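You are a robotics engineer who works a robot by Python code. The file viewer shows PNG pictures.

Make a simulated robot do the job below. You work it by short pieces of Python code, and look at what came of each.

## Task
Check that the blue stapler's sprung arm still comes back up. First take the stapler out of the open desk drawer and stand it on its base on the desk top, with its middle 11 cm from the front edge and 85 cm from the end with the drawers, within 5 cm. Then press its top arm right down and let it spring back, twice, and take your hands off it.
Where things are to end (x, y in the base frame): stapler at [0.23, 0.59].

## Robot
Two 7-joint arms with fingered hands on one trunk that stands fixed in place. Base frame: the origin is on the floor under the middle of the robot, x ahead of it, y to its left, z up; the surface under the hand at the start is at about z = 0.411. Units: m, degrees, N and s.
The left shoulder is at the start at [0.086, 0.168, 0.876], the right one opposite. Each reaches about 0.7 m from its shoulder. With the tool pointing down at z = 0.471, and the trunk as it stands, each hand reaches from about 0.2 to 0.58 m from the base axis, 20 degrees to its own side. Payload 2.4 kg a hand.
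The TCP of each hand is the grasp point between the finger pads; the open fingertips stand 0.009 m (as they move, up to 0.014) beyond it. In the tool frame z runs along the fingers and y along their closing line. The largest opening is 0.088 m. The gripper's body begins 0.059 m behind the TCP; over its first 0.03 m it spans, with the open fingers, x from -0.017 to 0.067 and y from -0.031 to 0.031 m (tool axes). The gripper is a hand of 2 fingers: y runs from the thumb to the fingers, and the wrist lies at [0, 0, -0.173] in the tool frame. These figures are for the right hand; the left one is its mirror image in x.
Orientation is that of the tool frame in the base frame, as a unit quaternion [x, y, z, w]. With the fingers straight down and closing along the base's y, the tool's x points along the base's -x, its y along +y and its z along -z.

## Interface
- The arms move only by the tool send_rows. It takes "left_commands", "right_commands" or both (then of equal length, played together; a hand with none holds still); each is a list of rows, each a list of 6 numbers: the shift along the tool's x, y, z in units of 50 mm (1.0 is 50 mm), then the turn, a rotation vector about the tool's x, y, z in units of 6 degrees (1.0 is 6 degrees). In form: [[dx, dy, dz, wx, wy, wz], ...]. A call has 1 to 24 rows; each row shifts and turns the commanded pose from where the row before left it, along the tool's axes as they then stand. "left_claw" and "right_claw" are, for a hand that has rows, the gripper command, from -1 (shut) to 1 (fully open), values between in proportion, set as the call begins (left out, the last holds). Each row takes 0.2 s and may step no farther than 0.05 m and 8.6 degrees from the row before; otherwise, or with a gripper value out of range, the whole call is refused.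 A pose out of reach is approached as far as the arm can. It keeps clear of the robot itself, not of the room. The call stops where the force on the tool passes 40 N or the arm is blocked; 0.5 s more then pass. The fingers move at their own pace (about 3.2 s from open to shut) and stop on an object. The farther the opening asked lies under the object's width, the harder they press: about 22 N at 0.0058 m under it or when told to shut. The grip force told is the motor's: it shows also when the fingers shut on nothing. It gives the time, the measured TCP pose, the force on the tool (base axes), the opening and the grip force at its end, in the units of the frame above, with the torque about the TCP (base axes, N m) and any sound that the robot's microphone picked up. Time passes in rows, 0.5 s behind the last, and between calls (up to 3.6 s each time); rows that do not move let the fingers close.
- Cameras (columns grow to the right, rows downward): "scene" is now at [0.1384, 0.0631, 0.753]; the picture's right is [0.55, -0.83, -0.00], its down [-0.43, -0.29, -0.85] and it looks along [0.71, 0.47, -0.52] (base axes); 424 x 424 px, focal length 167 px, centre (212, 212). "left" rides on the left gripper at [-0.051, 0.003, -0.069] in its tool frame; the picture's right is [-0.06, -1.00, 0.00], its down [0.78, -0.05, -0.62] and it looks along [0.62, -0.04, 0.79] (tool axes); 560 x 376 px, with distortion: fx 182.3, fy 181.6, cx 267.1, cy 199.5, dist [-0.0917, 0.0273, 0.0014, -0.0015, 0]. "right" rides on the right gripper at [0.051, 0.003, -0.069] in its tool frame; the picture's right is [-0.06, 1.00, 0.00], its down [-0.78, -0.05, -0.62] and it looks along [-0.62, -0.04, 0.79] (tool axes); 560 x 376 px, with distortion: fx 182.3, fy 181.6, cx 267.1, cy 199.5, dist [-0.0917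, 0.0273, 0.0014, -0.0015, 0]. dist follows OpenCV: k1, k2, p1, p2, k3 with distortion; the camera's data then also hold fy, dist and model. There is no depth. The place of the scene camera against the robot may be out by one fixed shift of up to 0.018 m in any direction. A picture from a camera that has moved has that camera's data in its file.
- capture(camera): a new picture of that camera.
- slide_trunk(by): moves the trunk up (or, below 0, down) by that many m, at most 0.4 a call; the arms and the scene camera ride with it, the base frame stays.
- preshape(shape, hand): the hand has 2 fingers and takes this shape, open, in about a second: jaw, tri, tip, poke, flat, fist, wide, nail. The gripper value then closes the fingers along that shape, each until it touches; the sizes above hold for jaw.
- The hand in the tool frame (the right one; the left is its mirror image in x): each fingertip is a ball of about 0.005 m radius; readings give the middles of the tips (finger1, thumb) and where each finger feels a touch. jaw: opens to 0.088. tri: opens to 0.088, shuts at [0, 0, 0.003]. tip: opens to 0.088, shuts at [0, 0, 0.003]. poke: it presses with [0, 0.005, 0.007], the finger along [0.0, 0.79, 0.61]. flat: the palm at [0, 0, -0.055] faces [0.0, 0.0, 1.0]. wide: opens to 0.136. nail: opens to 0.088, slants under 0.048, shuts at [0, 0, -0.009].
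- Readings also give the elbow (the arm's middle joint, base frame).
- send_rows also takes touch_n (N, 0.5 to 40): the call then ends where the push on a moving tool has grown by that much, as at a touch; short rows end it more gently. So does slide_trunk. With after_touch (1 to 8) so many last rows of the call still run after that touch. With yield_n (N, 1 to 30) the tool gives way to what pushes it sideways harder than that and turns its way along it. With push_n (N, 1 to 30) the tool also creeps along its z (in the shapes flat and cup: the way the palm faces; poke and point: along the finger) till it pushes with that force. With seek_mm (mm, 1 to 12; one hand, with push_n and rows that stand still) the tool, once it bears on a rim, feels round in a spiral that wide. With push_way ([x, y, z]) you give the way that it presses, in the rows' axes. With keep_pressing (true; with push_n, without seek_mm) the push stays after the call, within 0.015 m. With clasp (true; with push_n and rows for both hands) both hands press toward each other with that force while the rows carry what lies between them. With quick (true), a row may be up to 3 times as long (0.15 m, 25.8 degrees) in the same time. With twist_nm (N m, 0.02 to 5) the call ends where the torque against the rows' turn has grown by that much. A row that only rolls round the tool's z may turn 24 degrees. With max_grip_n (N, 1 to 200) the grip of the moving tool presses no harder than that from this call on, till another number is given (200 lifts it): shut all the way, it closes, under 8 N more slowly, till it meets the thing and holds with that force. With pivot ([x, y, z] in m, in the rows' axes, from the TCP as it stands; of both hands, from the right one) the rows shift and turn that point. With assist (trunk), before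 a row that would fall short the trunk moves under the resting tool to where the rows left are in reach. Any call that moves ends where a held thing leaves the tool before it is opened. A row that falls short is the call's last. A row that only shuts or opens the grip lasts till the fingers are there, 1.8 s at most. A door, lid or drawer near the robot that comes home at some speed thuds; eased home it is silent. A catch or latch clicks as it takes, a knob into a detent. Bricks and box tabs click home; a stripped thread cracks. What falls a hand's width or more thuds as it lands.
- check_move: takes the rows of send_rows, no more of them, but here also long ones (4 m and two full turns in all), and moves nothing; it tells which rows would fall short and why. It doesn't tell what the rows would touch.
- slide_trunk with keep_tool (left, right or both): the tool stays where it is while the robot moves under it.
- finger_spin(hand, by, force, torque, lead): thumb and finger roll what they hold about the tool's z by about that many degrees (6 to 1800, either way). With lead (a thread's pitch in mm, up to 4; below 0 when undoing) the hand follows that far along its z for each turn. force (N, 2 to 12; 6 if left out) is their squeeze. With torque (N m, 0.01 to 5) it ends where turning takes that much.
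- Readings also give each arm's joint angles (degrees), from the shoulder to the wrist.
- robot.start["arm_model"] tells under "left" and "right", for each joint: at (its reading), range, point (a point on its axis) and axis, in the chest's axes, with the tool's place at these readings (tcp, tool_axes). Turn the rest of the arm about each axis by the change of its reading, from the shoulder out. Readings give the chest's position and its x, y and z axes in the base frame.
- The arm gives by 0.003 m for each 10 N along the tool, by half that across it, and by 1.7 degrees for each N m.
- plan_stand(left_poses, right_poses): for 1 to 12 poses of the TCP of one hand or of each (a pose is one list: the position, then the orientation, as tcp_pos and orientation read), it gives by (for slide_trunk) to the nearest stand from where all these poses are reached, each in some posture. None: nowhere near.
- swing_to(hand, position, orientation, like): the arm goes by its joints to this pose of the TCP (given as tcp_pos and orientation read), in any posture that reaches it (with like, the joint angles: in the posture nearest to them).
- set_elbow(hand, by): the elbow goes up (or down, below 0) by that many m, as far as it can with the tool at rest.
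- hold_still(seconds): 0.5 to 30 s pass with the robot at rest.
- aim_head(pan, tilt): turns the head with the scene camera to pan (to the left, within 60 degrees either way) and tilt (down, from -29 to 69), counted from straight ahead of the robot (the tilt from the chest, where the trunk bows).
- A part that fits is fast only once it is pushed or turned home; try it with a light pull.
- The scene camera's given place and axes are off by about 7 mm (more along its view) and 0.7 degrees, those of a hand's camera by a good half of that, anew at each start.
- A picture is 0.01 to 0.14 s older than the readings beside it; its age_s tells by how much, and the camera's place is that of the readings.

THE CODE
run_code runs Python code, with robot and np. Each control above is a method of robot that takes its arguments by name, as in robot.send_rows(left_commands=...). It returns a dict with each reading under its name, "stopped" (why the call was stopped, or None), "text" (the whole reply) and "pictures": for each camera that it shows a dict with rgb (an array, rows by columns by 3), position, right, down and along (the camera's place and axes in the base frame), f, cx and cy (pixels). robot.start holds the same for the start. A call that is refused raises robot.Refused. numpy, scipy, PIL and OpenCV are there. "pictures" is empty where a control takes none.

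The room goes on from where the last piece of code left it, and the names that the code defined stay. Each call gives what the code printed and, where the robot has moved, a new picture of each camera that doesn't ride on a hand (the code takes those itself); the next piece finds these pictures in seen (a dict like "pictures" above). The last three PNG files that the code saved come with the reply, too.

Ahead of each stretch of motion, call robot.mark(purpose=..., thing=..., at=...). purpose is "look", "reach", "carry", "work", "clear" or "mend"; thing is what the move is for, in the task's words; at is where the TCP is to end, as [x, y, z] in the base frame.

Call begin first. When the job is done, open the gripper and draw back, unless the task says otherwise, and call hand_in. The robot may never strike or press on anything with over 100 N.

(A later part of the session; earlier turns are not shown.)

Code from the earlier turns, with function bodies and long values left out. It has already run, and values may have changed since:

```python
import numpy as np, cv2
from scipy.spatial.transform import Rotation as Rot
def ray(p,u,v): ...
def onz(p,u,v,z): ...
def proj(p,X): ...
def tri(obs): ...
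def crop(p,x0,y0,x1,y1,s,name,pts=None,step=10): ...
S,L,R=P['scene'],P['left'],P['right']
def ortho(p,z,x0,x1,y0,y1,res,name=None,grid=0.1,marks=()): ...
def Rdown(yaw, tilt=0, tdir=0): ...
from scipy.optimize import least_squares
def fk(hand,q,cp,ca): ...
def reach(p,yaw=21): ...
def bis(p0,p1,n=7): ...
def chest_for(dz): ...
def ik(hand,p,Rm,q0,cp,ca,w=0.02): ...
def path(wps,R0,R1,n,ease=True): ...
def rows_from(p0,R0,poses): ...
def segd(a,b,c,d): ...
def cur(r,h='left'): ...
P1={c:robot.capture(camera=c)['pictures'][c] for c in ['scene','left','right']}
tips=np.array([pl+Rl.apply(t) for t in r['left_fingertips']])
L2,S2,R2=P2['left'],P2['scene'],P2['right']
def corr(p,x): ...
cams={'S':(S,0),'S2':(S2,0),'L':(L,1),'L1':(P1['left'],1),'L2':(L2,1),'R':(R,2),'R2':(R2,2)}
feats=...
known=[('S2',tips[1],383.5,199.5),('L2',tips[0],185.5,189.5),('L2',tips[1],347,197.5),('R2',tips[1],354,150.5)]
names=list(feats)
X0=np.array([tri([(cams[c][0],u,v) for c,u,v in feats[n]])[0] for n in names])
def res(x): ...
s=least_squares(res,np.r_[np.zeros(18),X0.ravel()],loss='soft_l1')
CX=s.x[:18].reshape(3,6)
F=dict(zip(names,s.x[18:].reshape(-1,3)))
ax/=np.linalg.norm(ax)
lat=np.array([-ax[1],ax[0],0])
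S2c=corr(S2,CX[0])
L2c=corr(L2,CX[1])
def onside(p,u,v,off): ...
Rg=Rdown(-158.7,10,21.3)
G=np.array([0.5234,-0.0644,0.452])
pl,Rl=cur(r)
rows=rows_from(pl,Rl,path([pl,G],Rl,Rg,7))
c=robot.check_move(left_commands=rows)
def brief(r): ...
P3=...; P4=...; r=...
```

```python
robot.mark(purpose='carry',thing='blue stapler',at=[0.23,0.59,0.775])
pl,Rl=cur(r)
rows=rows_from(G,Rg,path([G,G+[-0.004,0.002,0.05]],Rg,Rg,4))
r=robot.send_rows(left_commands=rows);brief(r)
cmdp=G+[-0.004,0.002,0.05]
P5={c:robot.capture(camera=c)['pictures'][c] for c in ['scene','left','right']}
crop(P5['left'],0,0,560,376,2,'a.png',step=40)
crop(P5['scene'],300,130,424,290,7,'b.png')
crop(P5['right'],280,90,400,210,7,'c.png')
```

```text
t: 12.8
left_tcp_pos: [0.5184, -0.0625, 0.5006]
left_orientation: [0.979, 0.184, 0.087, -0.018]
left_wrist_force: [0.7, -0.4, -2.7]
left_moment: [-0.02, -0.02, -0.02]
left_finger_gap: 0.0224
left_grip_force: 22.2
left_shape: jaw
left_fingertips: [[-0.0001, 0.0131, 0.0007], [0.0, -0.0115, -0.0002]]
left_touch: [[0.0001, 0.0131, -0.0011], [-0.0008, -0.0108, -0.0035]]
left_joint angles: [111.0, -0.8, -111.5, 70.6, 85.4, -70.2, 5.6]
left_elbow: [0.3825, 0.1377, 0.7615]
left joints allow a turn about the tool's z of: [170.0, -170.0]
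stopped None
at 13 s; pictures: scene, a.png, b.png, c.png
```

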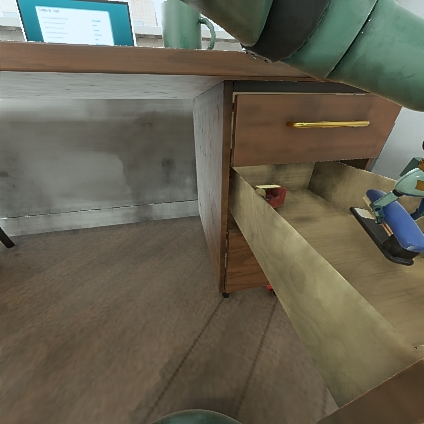

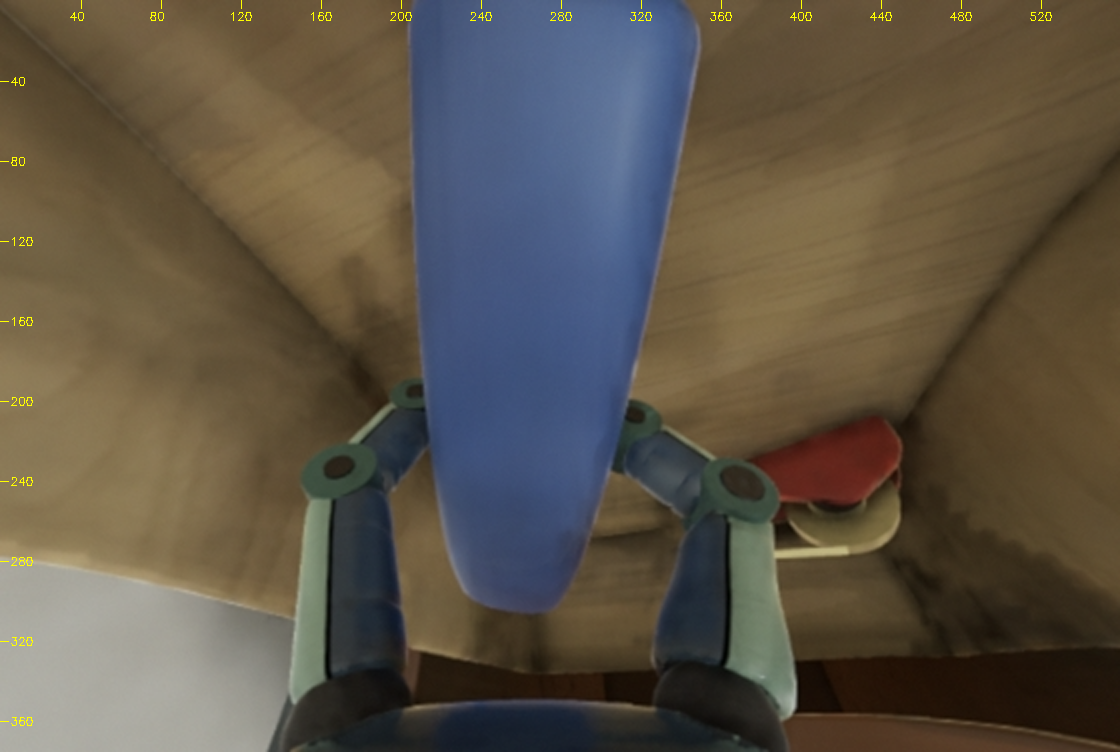

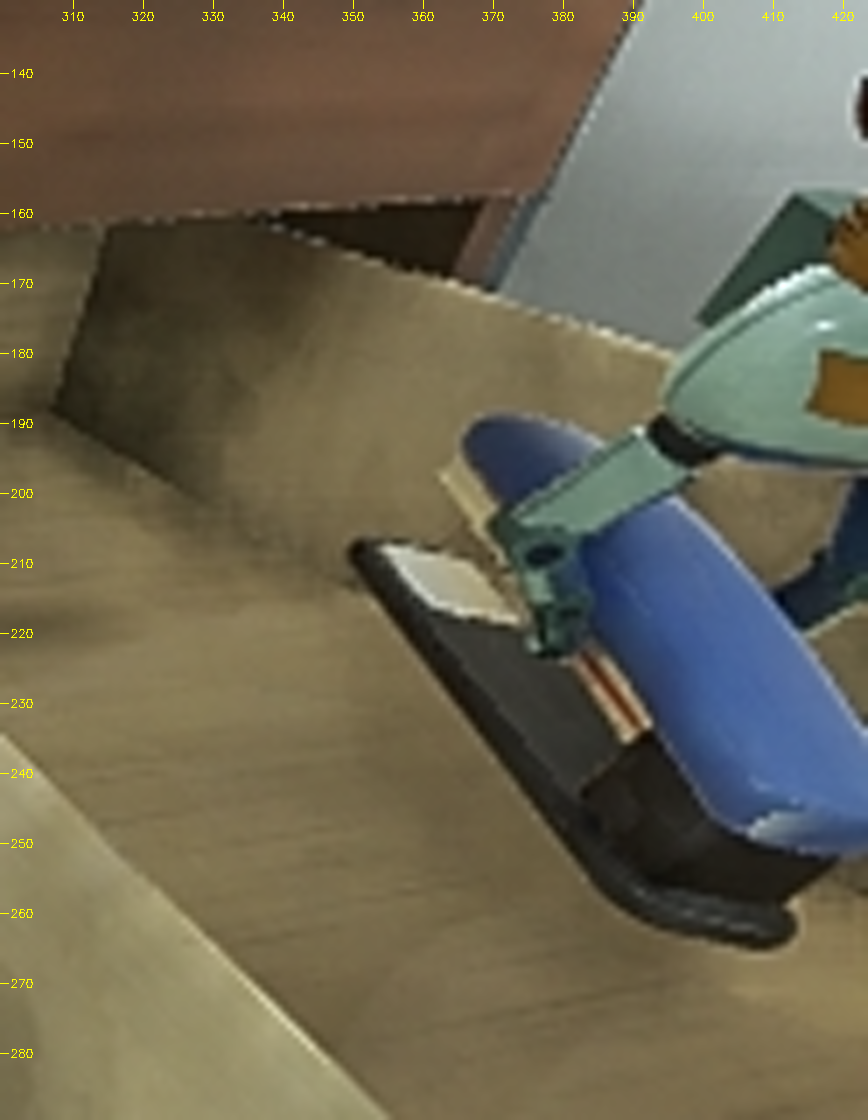

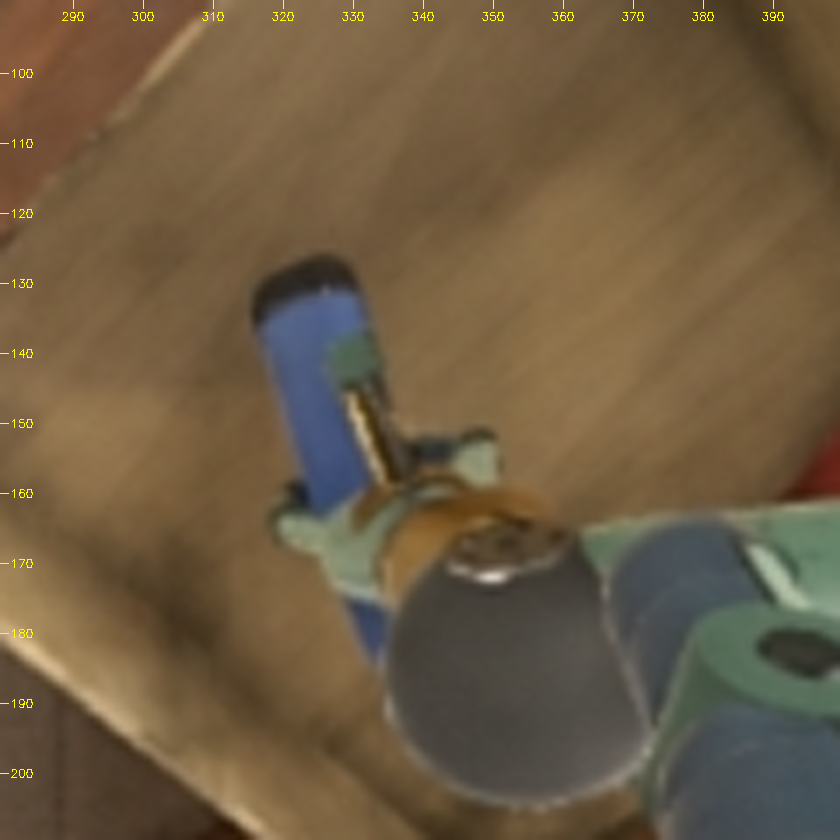

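```python
Sb,Lb=corr(P3['scene'],CX[0]),corr(P3['left'],CX[1])
Sa,La=corr(P4['scene'],CX[0]),corr(P4['left'],CX[1])
crop(P3['scene'],330,200,420,295,9,'a.png')
crop(P4['scene'],330,200,420,295,9,'b.png')
# parametric stapler, silhouette fit on the blue cap
def bluemask(p):
    im=cv2.resize(p['rgb'],None,fx=4,fy=4,interpolation=cv2.INTER_CUBIC).astype(float)
    return (im[...,2]-im[...,0])>8
for dz in (0.0,0.05,0.1,0.2):
    cp,ca=chest_for(dz)
    for hd in (45,21,0,-20,-45):
        q=np.array(r['left_joint angles'])
        for p,Rr in path([(0.41,0.05,0.85),(0.32,0.35,0.86),(0.23,0.59,0.78)],Rg,Rdown(hd-180,6,hd),8,False):
            q,e=ik('left',p,Rr.as_matrix(),q,cp,ca)
        t,_,pts=fk('left',q,cp,ca)
        pp=np.array([0.23+.05*np.cos(np.radians(hd)),0.59+.05*np.sin(np.radians(hd)),0.80])
        q2,e2=ik('left',pp,Rdown(hd-180).as_matrix(),q,cp,ca)
        print(dz,hd,q.round(0),round(e,3),pts[3].round(2),'press',q2.round(0),round(e2,3))
print(onz(L,220,220,0.08),onz(L,215,255,0.48))
```

```text
0.0 45 [ 97. 110. -69.  79.  89. -97. -76.] 0.0 [0.02 0.43 0.89] press [ 109.   87.  -63.   45.   67. -112.  -92.] 0.001
0.0 21 [ 105.  109.  -73.   77.   87. -100. -101.] 0.0 [0.03 0.43 0.88] press [ 111.   89.  -68.   53.   73. -112. -109.] 0.001
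0.0 0 [ 110.  107.  -75.   74.   87. -103. -123.] 0.0 [0.03 0.43 0.88] press [ 112.   92.  -72.   61.   77. -112. -124.] 0.0
0.0 -20 [ 113.  106.  -77.   72.   86. -105. -145.] 0.0 [0.04 0.43 0.88] press [ 113.   96.  -74.   69.   80. -112. -138.] 0.0
0.0 -45 [ 113.  104.  -77.   68.   86. -108. -171.] 0.0 [0.05 0.44 0.88] press [ 113.  100.  -75.   78.   84. -113. -158.] 0.0
0.05 45 [ 136.  109. -103.   79.   74. -101.  -76.] 0.0 [0.02 0.43 0.89] press [ 132.   89. -106.   46.   82.  -99.  -88.] 0.001
0.05 21 [ 135.  109. -102.   77.   77. -100. -101.] 0.0 [0.02 0.43 0.89] press [ 132.   91. -106.   54.   82. -100. -106.] 0.0
0.05 0 [ 135.  108. -102.   75.   79. -101. -123.] 0.0 [0.03 0.43 0.89] press [ 132.   93. -105.   62.   82. -102. -122.] 0.0
0.05 -20 [ 134.  107. -102.   72.   81. -101. -144.] 0.0 [0.03 0.43 0.9 ] press [ 132.   97. -104.   70.   82. -103. -137.] 0.0
0.05 -45 [ 133.  105. -102.   69.   83. -102. -170.] 0.0 [0.04 0.44 0.9 ] press [ 132.  101. -102.   79.   81. -106. -157.] 0.0
0.1 45 [ 132.  108. -114.   77.   78.  -89.  -74.] 0.0 [0.01 0.43 0.94] press [ 123.   86. -118.   44.   95.  -87.  -88.] 0.001
0.1 21 [ 131.  108. -113.   75.   81.  -88. -100.] 0.0 [0.01 0.43 0.94] press [ 125.   88. -118.   52.   93.  -88. -106.] 0.001
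0.1 0 [ 131.  107. -113.   73.   83.  -89. -123.] 0.0 [0.02 0.43 0.94] press [ 127.   91. -117.   60.   90.  -89. -121.] 0.0
0.1 -20 [ 130.  106. -114.   70.   86.  -89. -144.] 0.0 [0.02 0.43 0.94] press [ 129.   95. -116.   68.   87.  -91. -136.] 0.0
0.1 -45 [ 130.  104. -114.   67.   88.  -90. -170.] 0.0 [0.03 0.44 0.95] press [ 129.  100. -113.   78.   84.  -94. -157.] 0.0
0.2 45 [ 117.   93. -142.   65.  101.  -57.  -75.] 0.001 [0.04 0.44 1.06] press [  77.   66. -120.   14.  135.  -72. -103.] 0.029
0.2 21 [ 117.   93. -143.   63.  106.  -56. -103.] 0.001 [0.04 0.44 1.06] press [  90.   71. -132.   30.  132.  -67. -118.] 0.002
0.2 0 [ 114.   91. -143.   60.  112.  -57. -128.] 0.001 [0.05 0.44 1.06] press [ 102.   75. -140.   44.  125.  -63. -131.] 0.001
0.2 -20 [ 110.   89. -141.   57.  118.  -57. -152.] 0.001 [0.06 0.44 1.07] press [ 111.   79. -142.   55.  116.  -62. -143.] 0.0
0.2 -45 [ 119.   91. -147.   59.  113.  -60. -172.] 0.109 [0.05 0.44 1.07] press [ 122.   86. -146.   66.  105.  -64. -160.] 0.0
[-0.5349  0.5925  0.08  ] [-0.3915  0.5252  0.48  ]
at 13 s; pictures: a.png, b.png
```

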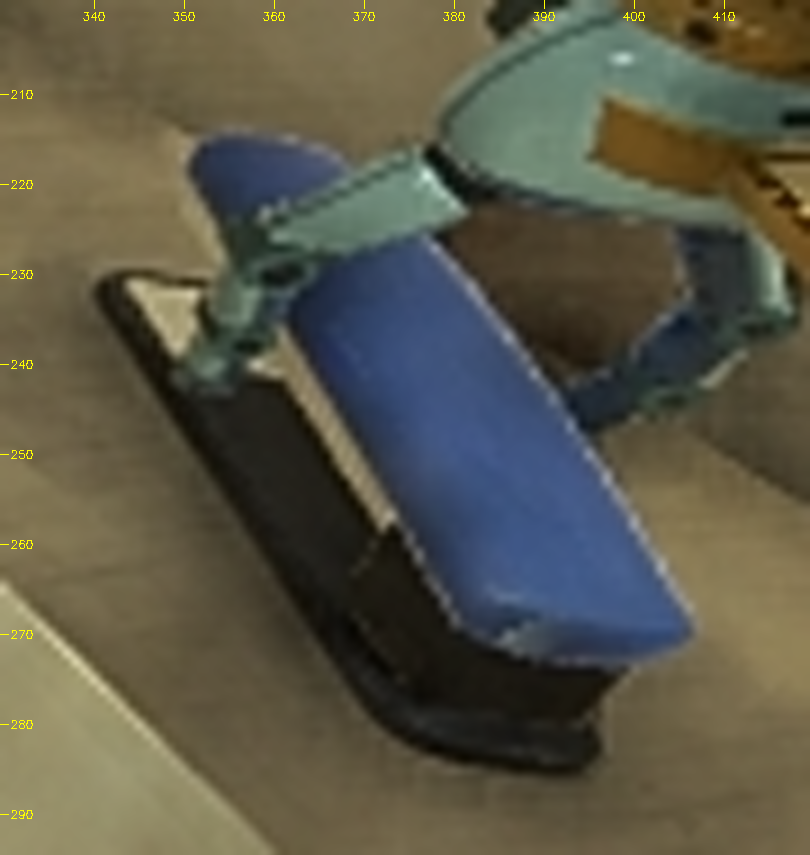

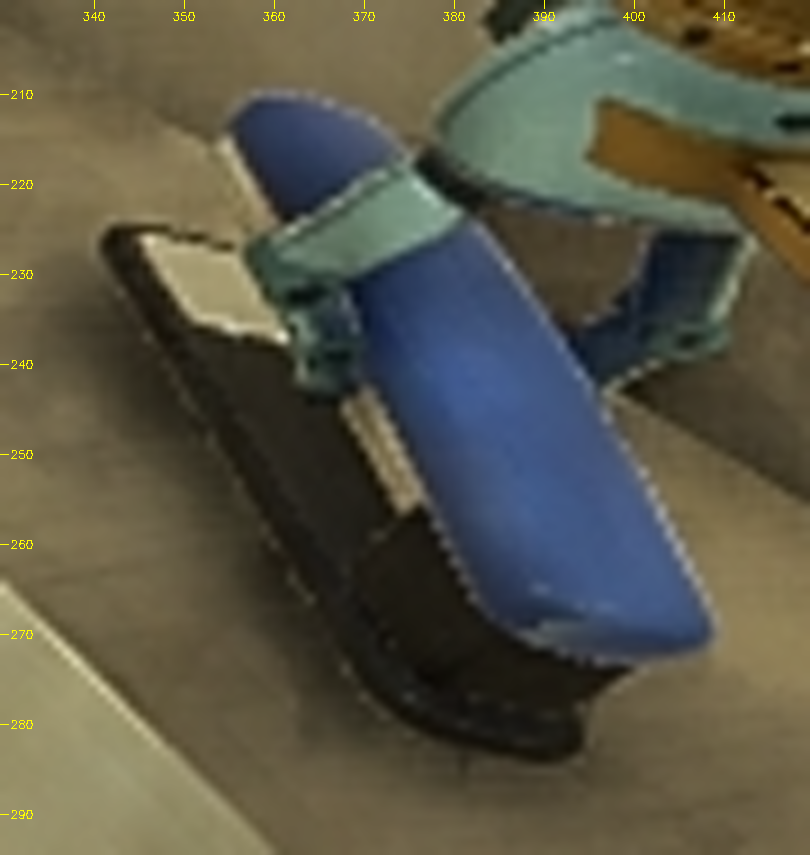

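```python
def onsideX(p,u,v,off):
    o,d=ray(p,u,v);return o+d*(off-(o-F['base_rear'])@lat)/(d@lat)
ob=[(onsideX(Sb,*b,off),Sa,a) for b,off,a in [((340.3,231.5),.016,(340.8,226.8)),((349.5,240),.012,(351,235.5)),((373.3,257.7),.016,(376.3,255.8)),((396,283),-.014,(394,282.3)),((406.7,269.7),-.016,(408.8,270.3)),((381,268.5),.016,(383.7,267.3)),((351,216.5),.012,(355.2,213))]]
ob+=[(onz(Lb,259,284,.474),La,(257,305.5)),(onz(Lb,214.5,22,.448),La,(204.5,8)),(onz(Lb,345,36,.448),La,(349,22))]
piv=np.array([0.5239,-0.0647,0.4521])
def f(x):
    o=[]
    for X,p,a in ob: o+=list((proj(p,Rot.from_rotvec(x[3:]).apply(X-piv)+piv+x[:3])[0]-a)*(1 if p is Sa else .2))
    return o
s=least_squares(f,np.zeros(6));dR=Rot.from_rotvec(s.x[3:]);dt=s.x[:3]
print('shift',dt@ax,dt@lat,dt[2],'roll,pitch,yaw',np.degrees([s.x[3:]@ax,s.x[3:]@lat,s.x[5]]),np.round(s.fun,1))
print('nose',tri([(Lb,259,284),(L2c,258.5,202)]))
Rt4=Rot.from_quat([0.979,0.184,0.089,-0.019])
Rs0=Rot.from_euler('z',21.3,degrees=True)
R_ts=Rt4.inv()*dR*Rs0     # stapler axes in the tool
mid0=np.r_[(F['base_rear']+0.071*ax)[:2],0.411]
p_ts=Rt4.inv().apply(dR.apply(mid0-piv)+dt)
print(p_ts)
Rplace=Rot.from_euler('z',0,degrees=True)*R_ts.inv()
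print(Rplace.as_matrix(),np.array([0.23,0.59,0.74])-Rplace.apply(p_ts))
Rmid=Rot.from_euler('z',12,degrees=True)*R_ts.inv()
poses=path([cmdp,(0.505,-0.05,0.565),(0.455,-0.005,0.625),(0.39,0.06,0.65)],Rg,Rmid,10)
rows=rows_from(cmdp,Rg,poses)
c=robot.check_move(left_commands=rows);print(c['text'])
```

```text
shift -0.0018340463038196188 -0.0007403732547417558 0.006906189987828022 roll,pitch,yaw [ 6.5241 -4.0981  0.7712] [ 0.2 -0.3 -0.7  0.3 -0.2  0.2  0.5 -0.3 -0.3 -0.1 -0.2  0.2 -0.  -0.8 -0.9 -0.6 -0.2  0.   0.1 -0.3]
nose (array([ 0.5907, -0.0382,  0.4698]), [array([ 0.3, -0. ]), array([-0.2, -0. ])])
[-0.0016 -0.0043  0.0338]
[[ 0.9939 -0.0095  0.1099]
 [ 0.0027 -0.9939 -0.11  ]
 [ 0.1103  0.1096 -0.9878]] [0.2279 0.5894 0.774 ]
every row is in reach
left fingertips at the last pose, as now bent (base frame): [[0.392, 0.047, 0.65], [0.387, 0.072, 0.648]]
at 13 s; pictures: scene
```

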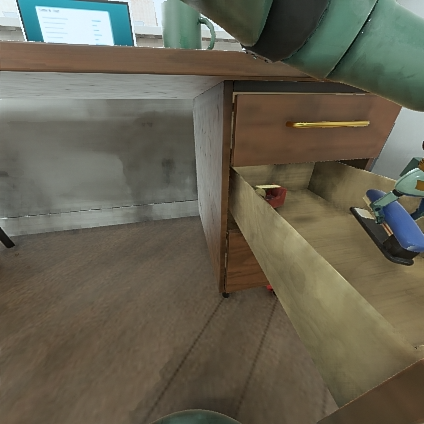

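```python
r=robot.send_rows(left_commands=rows);brief(r)
if r['stopped'] is None and r['left_finger_gap']>0.015:
    r=robot.slide_trunk(by=0.2);print(r['text'])
P6={c:robot.capture(camera=c)['pictures'][c] for c in ['scene','left','right']}
crop(P6['left'],0,0,560,376,2,'a.png',step=40)
crop(P6['scene'],0,0,424,424,3,'b.png',step=40,pts=proj(corr(P6['scene'],CX[0]),[0.23,0.59,0.742]))
```

```text
t: 15.9
left_tcp_pos: [0.3897, 0.0599, 0.6494]
left_orientation: [0.992, 0.101, 0.062, 0.048]
left_wrist_force: [-0.8, 0.5, -2.2]
left_moment: [-0.04, -0.02, 0.01]
left_finger_gap: 0.0217
left_grip_force: 22.2
left_shape: jaw
left_fingertips: [[-0.0001, 0.0131, 0.0007], [-0.0001, -0.0115, 0.0006]]
left_touch: [[0.0002, 0.0129, -0.0009], [0.0008, -0.0103, -0.0031]]
left_joint angles: [133.4, 40.1, -101.2, 129.8, 96.6, -76.8, 10.0]
left_elbow: [0.324, 0.3221, 0.8486]
left joints allow a turn about the tool's z of: [180.0, -160.0]
stopped None
t: 18.9
left_tcp_pos: [0.3896, 0.059, 0.8478]
left_orientation: [0.992, 0.1, 0.06, 0.048]
left_wrist_force: [0.6, 0.2, -2.2]
left_moment: [-0.01, -0.03, -0.01]
left_finger_gap: 0.0214
left_grip_force: 22.5
left_shape: jaw
left_fingertips: [[0.0006, 0.0119, 0.001], [-0.0001, -0.0115, 0.0006]]
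left_touch: [[0.0, 0.0129, -0.0018], [0.0004, -0.0107, -0.0023]]
left_joint angles: [96.5, 37.3, -76.0, 117.9, 86.0, -95.7, 1.1]
left_elbow: [0.2968, 0.3101, 0.9679]
right_tcp_pos: [0.3605, -0.2104, 1.055]
right_orientation: [0.0, 1.0, 0.0, -0.001]
right_wrist_force: [-0.2, 0.3, 0.2]
right_moment: [0.03, 0.0, 0.0]
right_finger_gap: 0.0883
right_grip_force: 0.0
right_shape: jaw
right_fingertips: [[-0.0002, 0.0486, 0.0037], [-0.0001, -0.0508, 0.0032]]
right_joint angles: [146.1, 52.1, -96.8, 96.6, 122.9, -115.1, -39.8]
right_elbow: [0.1962, -0.3631, 1.1115]
trunk travel left (down, up): [-0.21, 0.64]
chest position: [0.0491, -0.0003, 0.9803]
chest axes: [[0.9835, 0.0001, -0.1811], [0.0, 1.0, 0.0003], [0.1811, -0.0003, 0.9835]]
head pan, tilt: [33.7, 31.2]
at 19 s; pictures: scene, a.png, b.png
```

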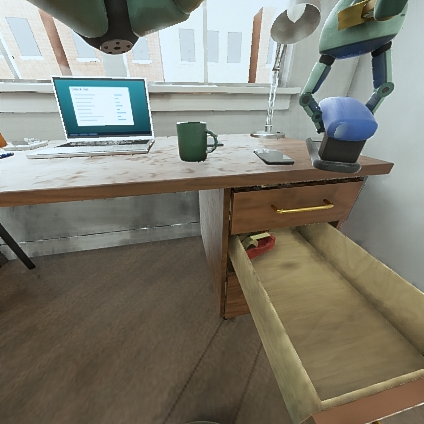

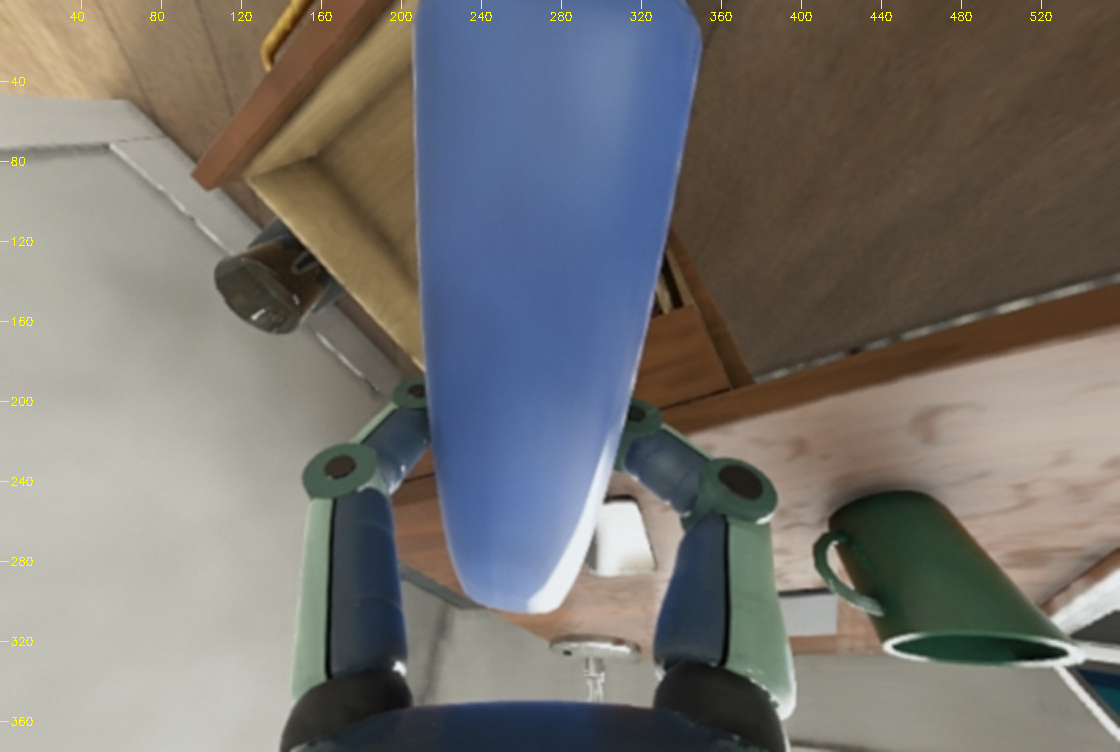

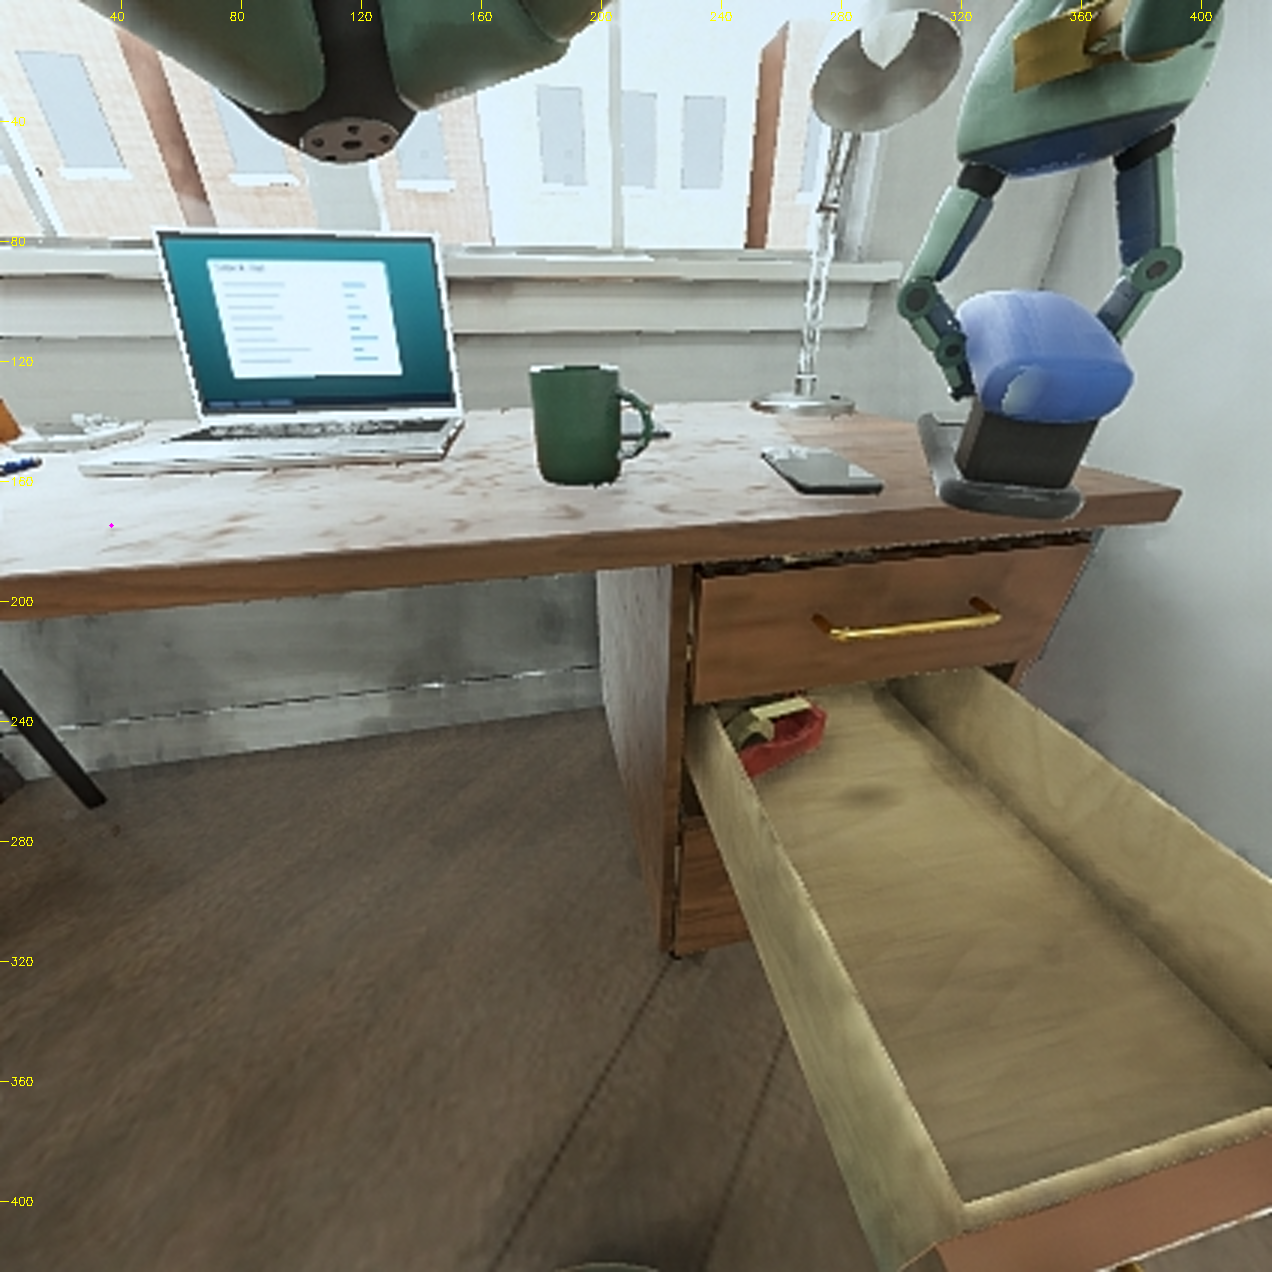

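```python
S6=corr(P6['scene'],CX[0])
print('desk corner',tri([(corr(S,CX[0]),419.5,119),(S6,393.5,163),(corr(R,CX[2]),260,259)]))
for u,v in [(0,191.5),(200,180.5),(393.5,163)]: print(onz(S6,u,v,0.745))
pl,Rl=cur(r)
hover=np.array([0.228,0.589,0.803])
poses=path([pl,(0.325,0.32,0.86),(0.247,0.54,0.835),hover],Rl,Rplace,20)
rows=rows_from(pl,Rl,poses)
c=robot.check_move(left_commands=rows);print(c['text'])
if c['text'].startswith('every row'):
    r=robot.send_rows(left_commands=rows);brief(r)
    P7={c:robot.capture(camera=c)['pictures'][c] for c in ['scene','left']}
    crop(P7['left'],0,0,560,376,2,'a.png',step=40)
    crop(P7['scene'],0,100,110,210,9,'b.png')
```

```text
desk corner (array([ 0.7488, -0.0894,  0.7453]), [array([ 0.2, -0.4]), array([-0.3,  0.3]), array([-0.1,  0.1])])
[0.1625 0.5159 0.745 ]
[0.3934 0.2509 0.745 ]
[ 0.7546 -0.0911  0.745 ]
every row is in reach
left fingertips at the last pose, as now bent (base frame): [[0.226, 0.577, 0.803], [0.227, 0.601, 0.801]]
t: 24.0
left_tcp_pos: [0.2266, 0.5885, 0.8024]
left_orientation: [0.997, 0.002, 0.057, 0.057]
left_wrist_force: [-0.2, -0.1, -2.2]
left_moment: [-0.01, -0.02, -0.05]
left_finger_gap: 0.0214
left_grip_force: 21.9
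left_shape: jaw
left_fingertips: [[0.0006, 0.0119, 0.001], [-0.0001, -0.0115, 0.0006]]
left_touch: [[-0.0002, 0.0124, -0.0012], [0.0001, -0.0116, -0.0035]]
left_joint angles: [87.5, 105.0, -83.5, 68.2, 104.4, -84.5, -127.4]
left_elbow: [0.022, 0.4347, 0.9888]
left joints allow a turn about the tool's z of: [40.0, -300.0]
stopped None
at 24 s; pictures: scene, a.png, b.png
```

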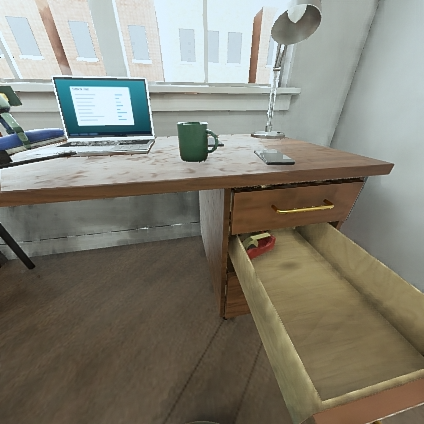

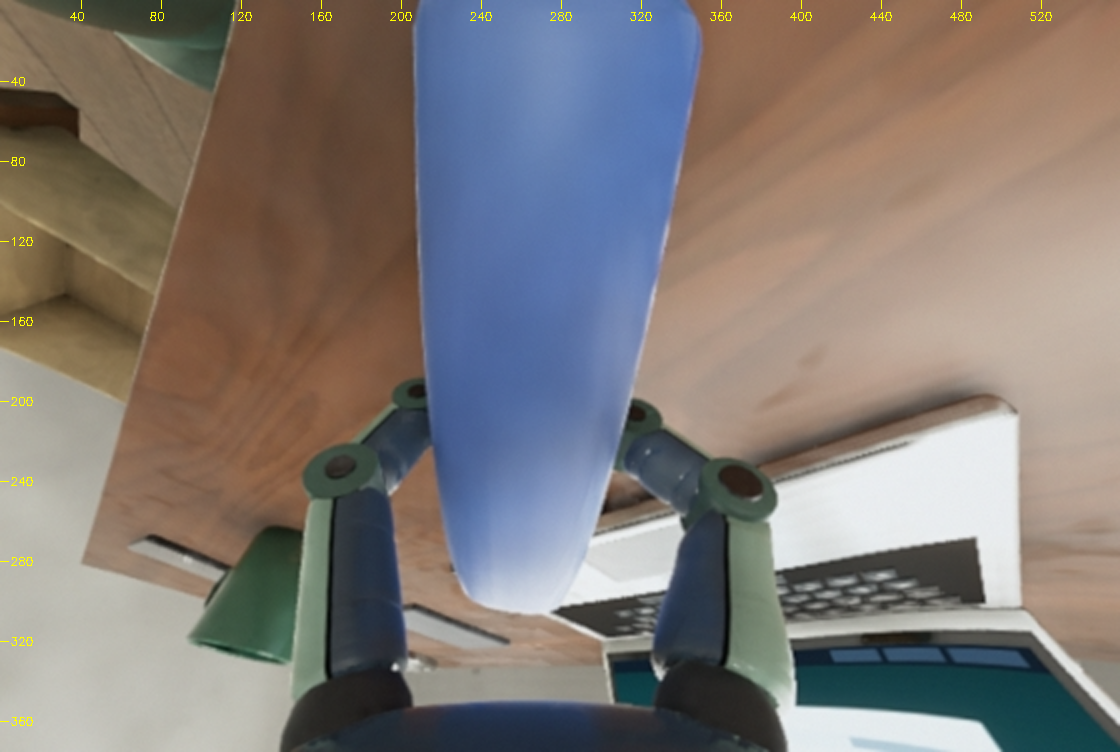

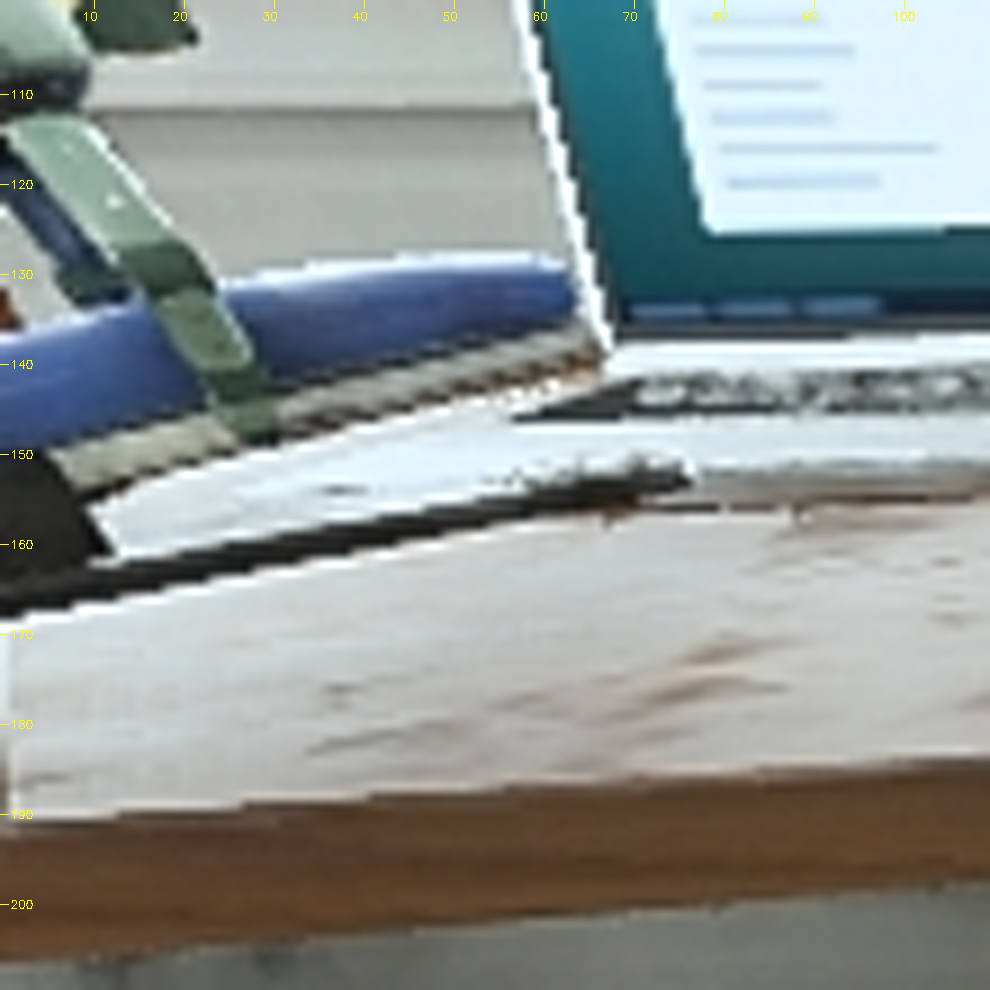

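```python
S7=corr(P7['scene'],CX[0])
def ony(p,u,v,y):
    o,d=ray(p,u,v);return o+d*(y-o[1])/d[1]
for u,v in [(0,168),(40,160.5),(76,154),(27,147.5)]: print(ony(S7,u,v,0.573))
poses=[(hover-[0,0,0.004*(i+1)],Rplace) for i in range(11)]
r=robot.send_rows(left_commands=rows_from(hover,Rplace,poses),touch_n=2.5);brief(r)
P8={c:robot.capture(camera=c)['pictures'][c] for c in ['scene','left']}
crop(P8['left'],0,0,560,376,2,'a.png',step=40)
crop(P8['scene'],0,100,110,210,9,'b.png')
```

```text
[0.183  0.573  0.7716]
[0.2433 0.573  0.7725]
[0.3129 0.573  0.773 ]
[0.2346 0.573  0.8007]
t: 26.2
left_tcp_pos: [0.2281, 0.5903, 0.7768]
left_orientation: [0.997, -0.002, 0.056, 0.059]
left_wrist_force: [0.0, -0.1, -1.9]
left_moment: [0.01, -0.02, 0.01]
left_finger_gap: 0.0214
left_grip_force: 22.0
left_shape: jaw
left_fingertips: [[0.0006, 0.0119, 0.001], [-0.0001, -0.0115, 0.0006]]
left_touch: [[-0.0001, 0.0111, -0.0009], [-0.0004, -0.0107, -0.0015]]
left_joint angles: [86.4, 104.1, -88.7, 67.3, 107.2, -79.1, -129.3]
left_elbow: [0.028, 0.4357, 0.9866]
left joints allow a turn about the tool's z of: [40.0, -300.0]
stopped in row 8 (left hand): the force on the tool changed by as much as was asked; the commanded pose now lies on the row's line, as far along as the tool got
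stopped stopped in row 8 (left hand): the force on the tool changed by as much as was asked; the commanded pose now lies on the row's line, as far along as the tool got
at 26 s; pictures: scene, a.png, b.png
```

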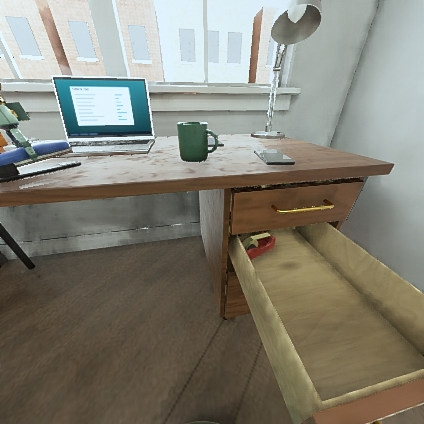

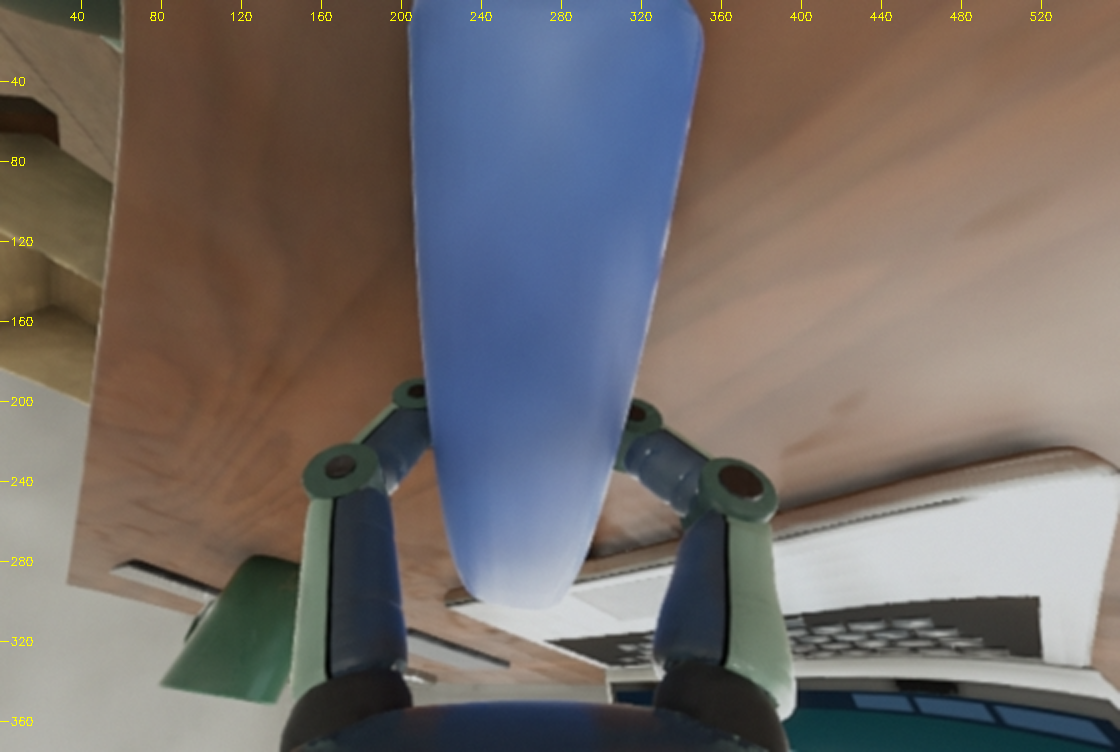

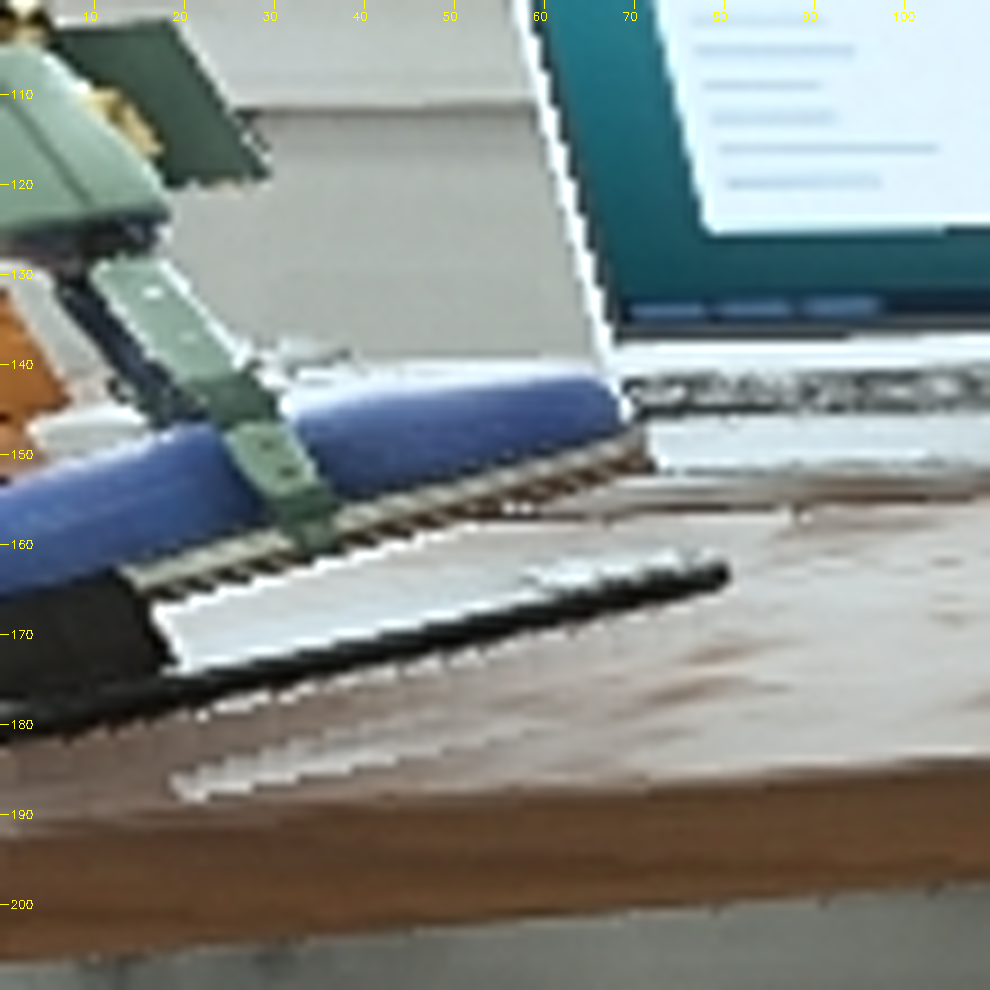

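```python
pl,Rl=cur(r)
robot.mark(purpose='clear',thing='blue stapler',at=[0.245,0.59,0.83])
p1=pl-[0,0,0.0012]
r=robot.send_rows(left_commands=rows_from(pl,Rl,[(p1,Rl)])+[[0]*6]*4,left_claw=0.25);brief(r)
if r['left_finger_gap']>0.045:
    pl,Rl=cur(r)
    Rp=Rdown(180)
    rows=rows_from(pl,Rl,path([pl,(0.232,0.59,0.805),(0.245,0.59,0.83)],Rl,Rp,5))
    r=robot.send_rows(left_commands=rows);brief(r)
P9={c:robot.capture(camera=c)['pictures'][c] for c in ['scene','left']}
crop(P9['left'],0,0,560,376,2,'a.png',step=40)
crop(P9['scene'],0,100,110,210,9,'b.png')
ortho(corr(P9['left'],CX[1]),0.795,0.15,0.35,0.49,0.69,0.00025,'c.png',grid=0.02);
```

```text
t: 27.4
left_tcp_pos: [0.2274, 0.5889, 0.7752]
left_orientation: [0.997, -0.001, 0.056, 0.057]
left_wrist_force: [-0.2, 0.6, -0.7]
left_mean force: [0.1, 0.35, 0.42]
left_moment: [-0.01, 0.01, -0.01]
left_finger_gap: 0.0528
left_grip_force: 0.3
left_shape: jaw
left_fingertips: [[-0.0005, 0.0324, 0.0032], [0.0002, -0.0332, 0.0034]]
left_joint angles: [86.3, 104.1, -89.0, 67.4, 107.4, -78.7, -129.3]
left_elbow: [0.028, 0.4357, 0.9866]
left joints allow a turn about the tool's z of: [40.0, -300.0]
stopped None
t: 28.8
left_tcp_pos: [0.2438, 0.5898, 0.8307]
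left_orientation: [1.0, 0.0, 0.001, -0.001]
left_wrist_force: [-0.5, 0.4, 0.2]
left_moment: [-0.04, -0.01, 0.0]
left_finger_gap: 0.0534
left_grip_force: 0.1
left_shape: jaw
left_fingertips: [[-0.0005, 0.0324, 0.0032], [0.0002, -0.0332, 0.0034]]
left_joint angles: [85.2, 101.2, -73.5, 70.2, 92.2, -92.3, -120.6]
left_elbow: [0.0406, 0.4381, 0.995]
left joints allow a turn about the tool's z of: [50.0, -290.0]
stopped None
at 29 s; pictures: scene, a.png, b.png, c.png
```

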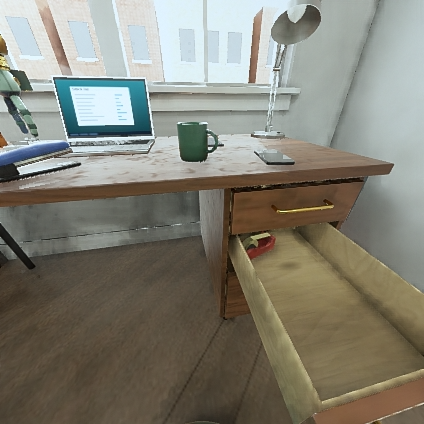

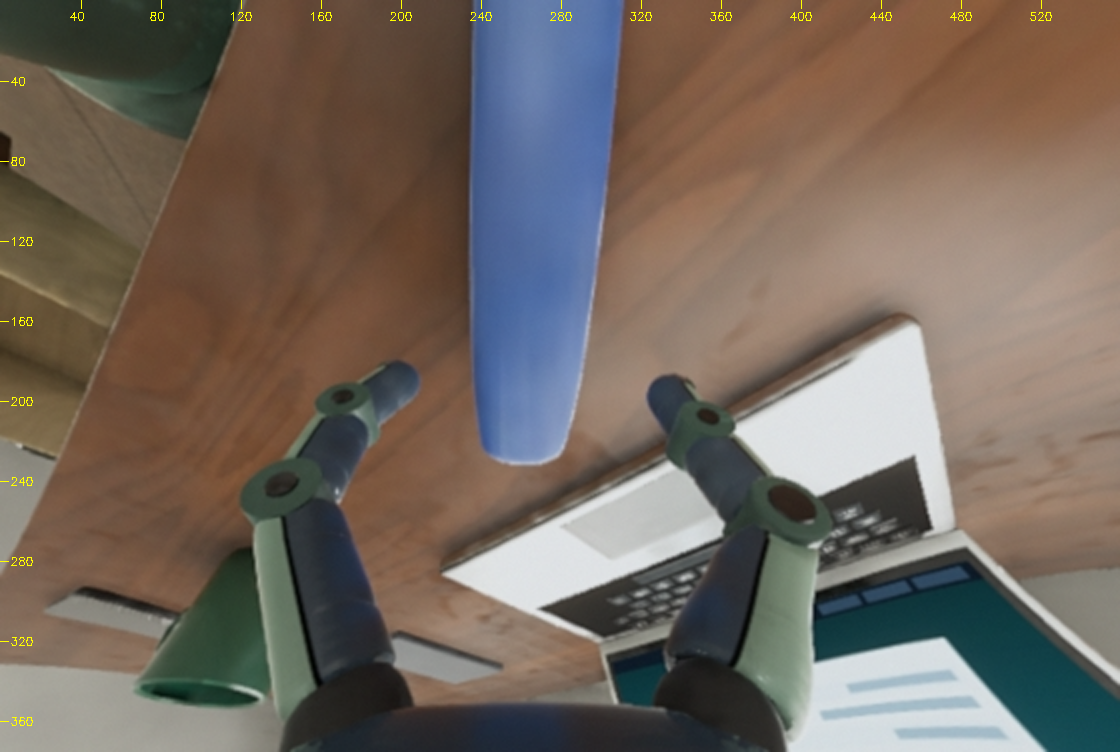

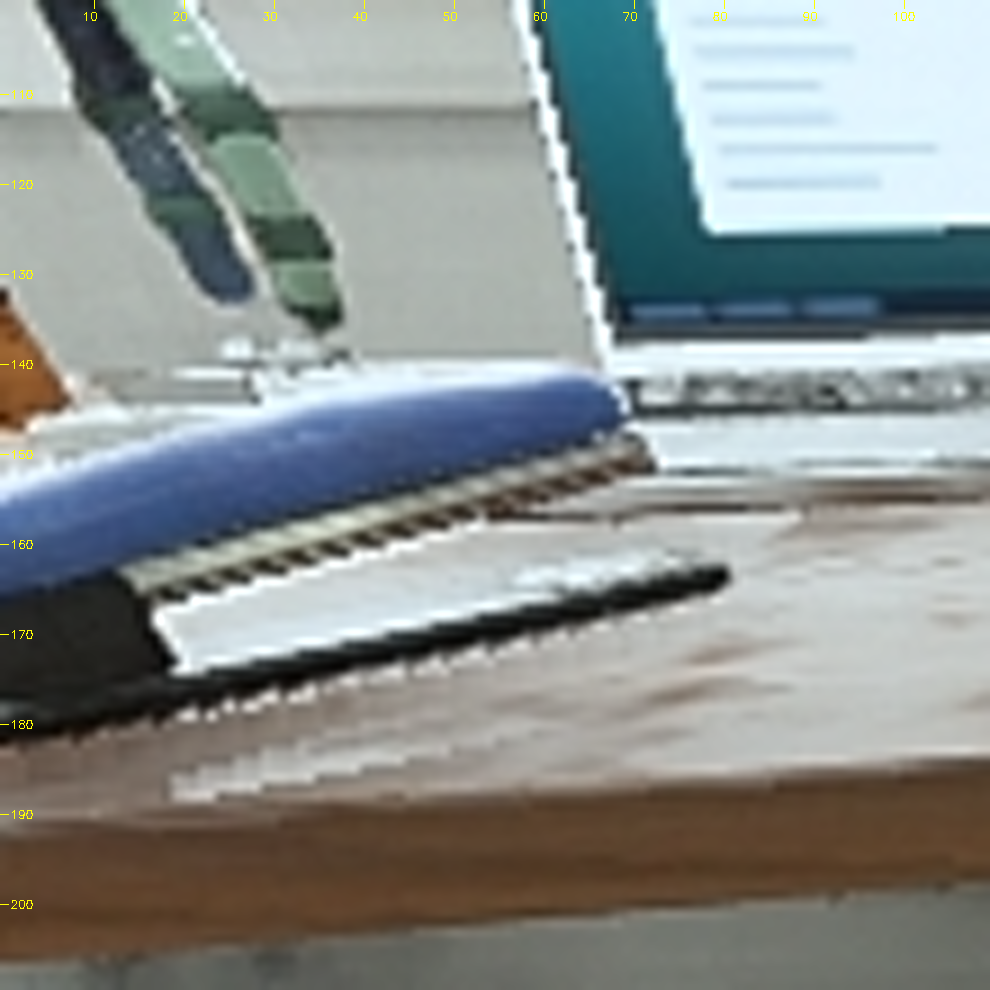

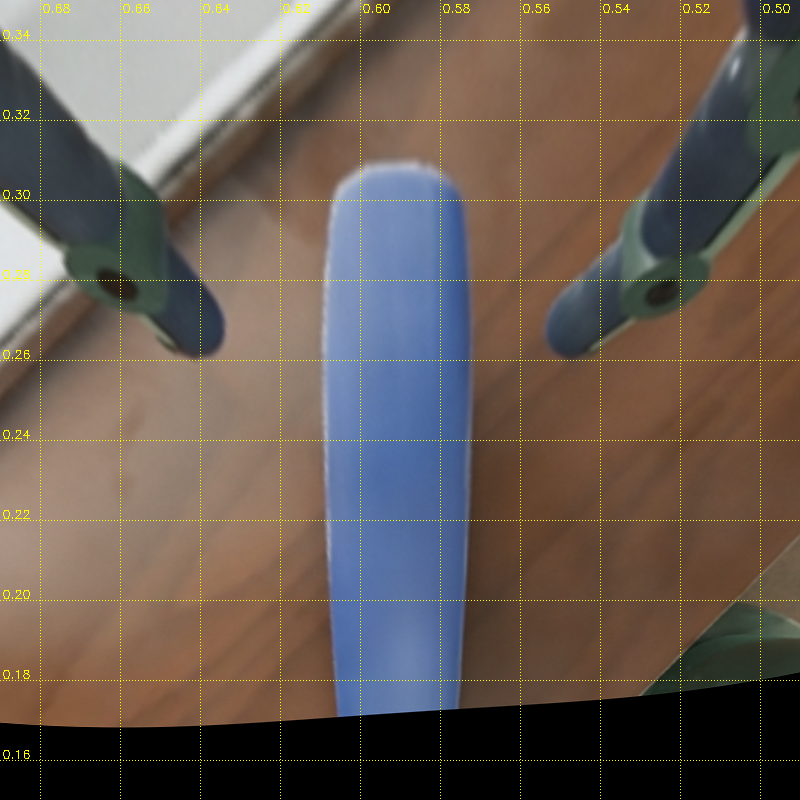

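```python
pl,Rl=cur(r)
S9=corr(P9['scene'],CX[0]);L9=corr(P9['left'],CX[1])
tips=np.array([pl+Rl.apply(t) for t in r['left_fingertips']])
print(tips,proj(S9,tips))
offs=np.mean([tips[0]-ony(S9,34.5,134,tips[0][1]),tips[1]-ony(S9,24.5,130.8,tips[1][1])],0);print(offs)
for nm,u,v,y in [('top',30,142,.593),('top',45,140,.593),('top',55,139.7,.593),('top',63,140,.593),('nose',69.5,144,.588),('mag nose low',72.5,151.5,.58),('anvil',73,162.5,.58),('base nose',81,163.5,.58),('base low',40,174.5,.573),('cheek',13,163,.574)]:
    print(nm,ony(S9,u,v,y)+offs)
print(onz(L9,261,232,0.803))
```

```text
[[0.2433 0.5574 0.8274]
 [0.244  0.623  0.8274]] [[ 27.3285 133.2883]
 [ 18.2776 131.3309]]
[-0.0099  0.      0.0011]
top [0.2375 0.593  0.8091]
top [0.2632 0.593  0.8098]
top [0.2809 0.593  0.8082]
top [0.2956 0.593  0.8057]
nose [0.3034 0.588  0.796 ]
mag nose low [0.3005 0.58   0.7798]
anvil [0.2919 0.58   0.755 ]
base nose [0.3076 0.58   0.7488]
base low [0.2217 0.573  0.7458]
cheek [0.1934 0.574  0.7775]
[0.3004 0.5909 0.803 ]
at 29 s; pictures: none, as the robot has not moved
```

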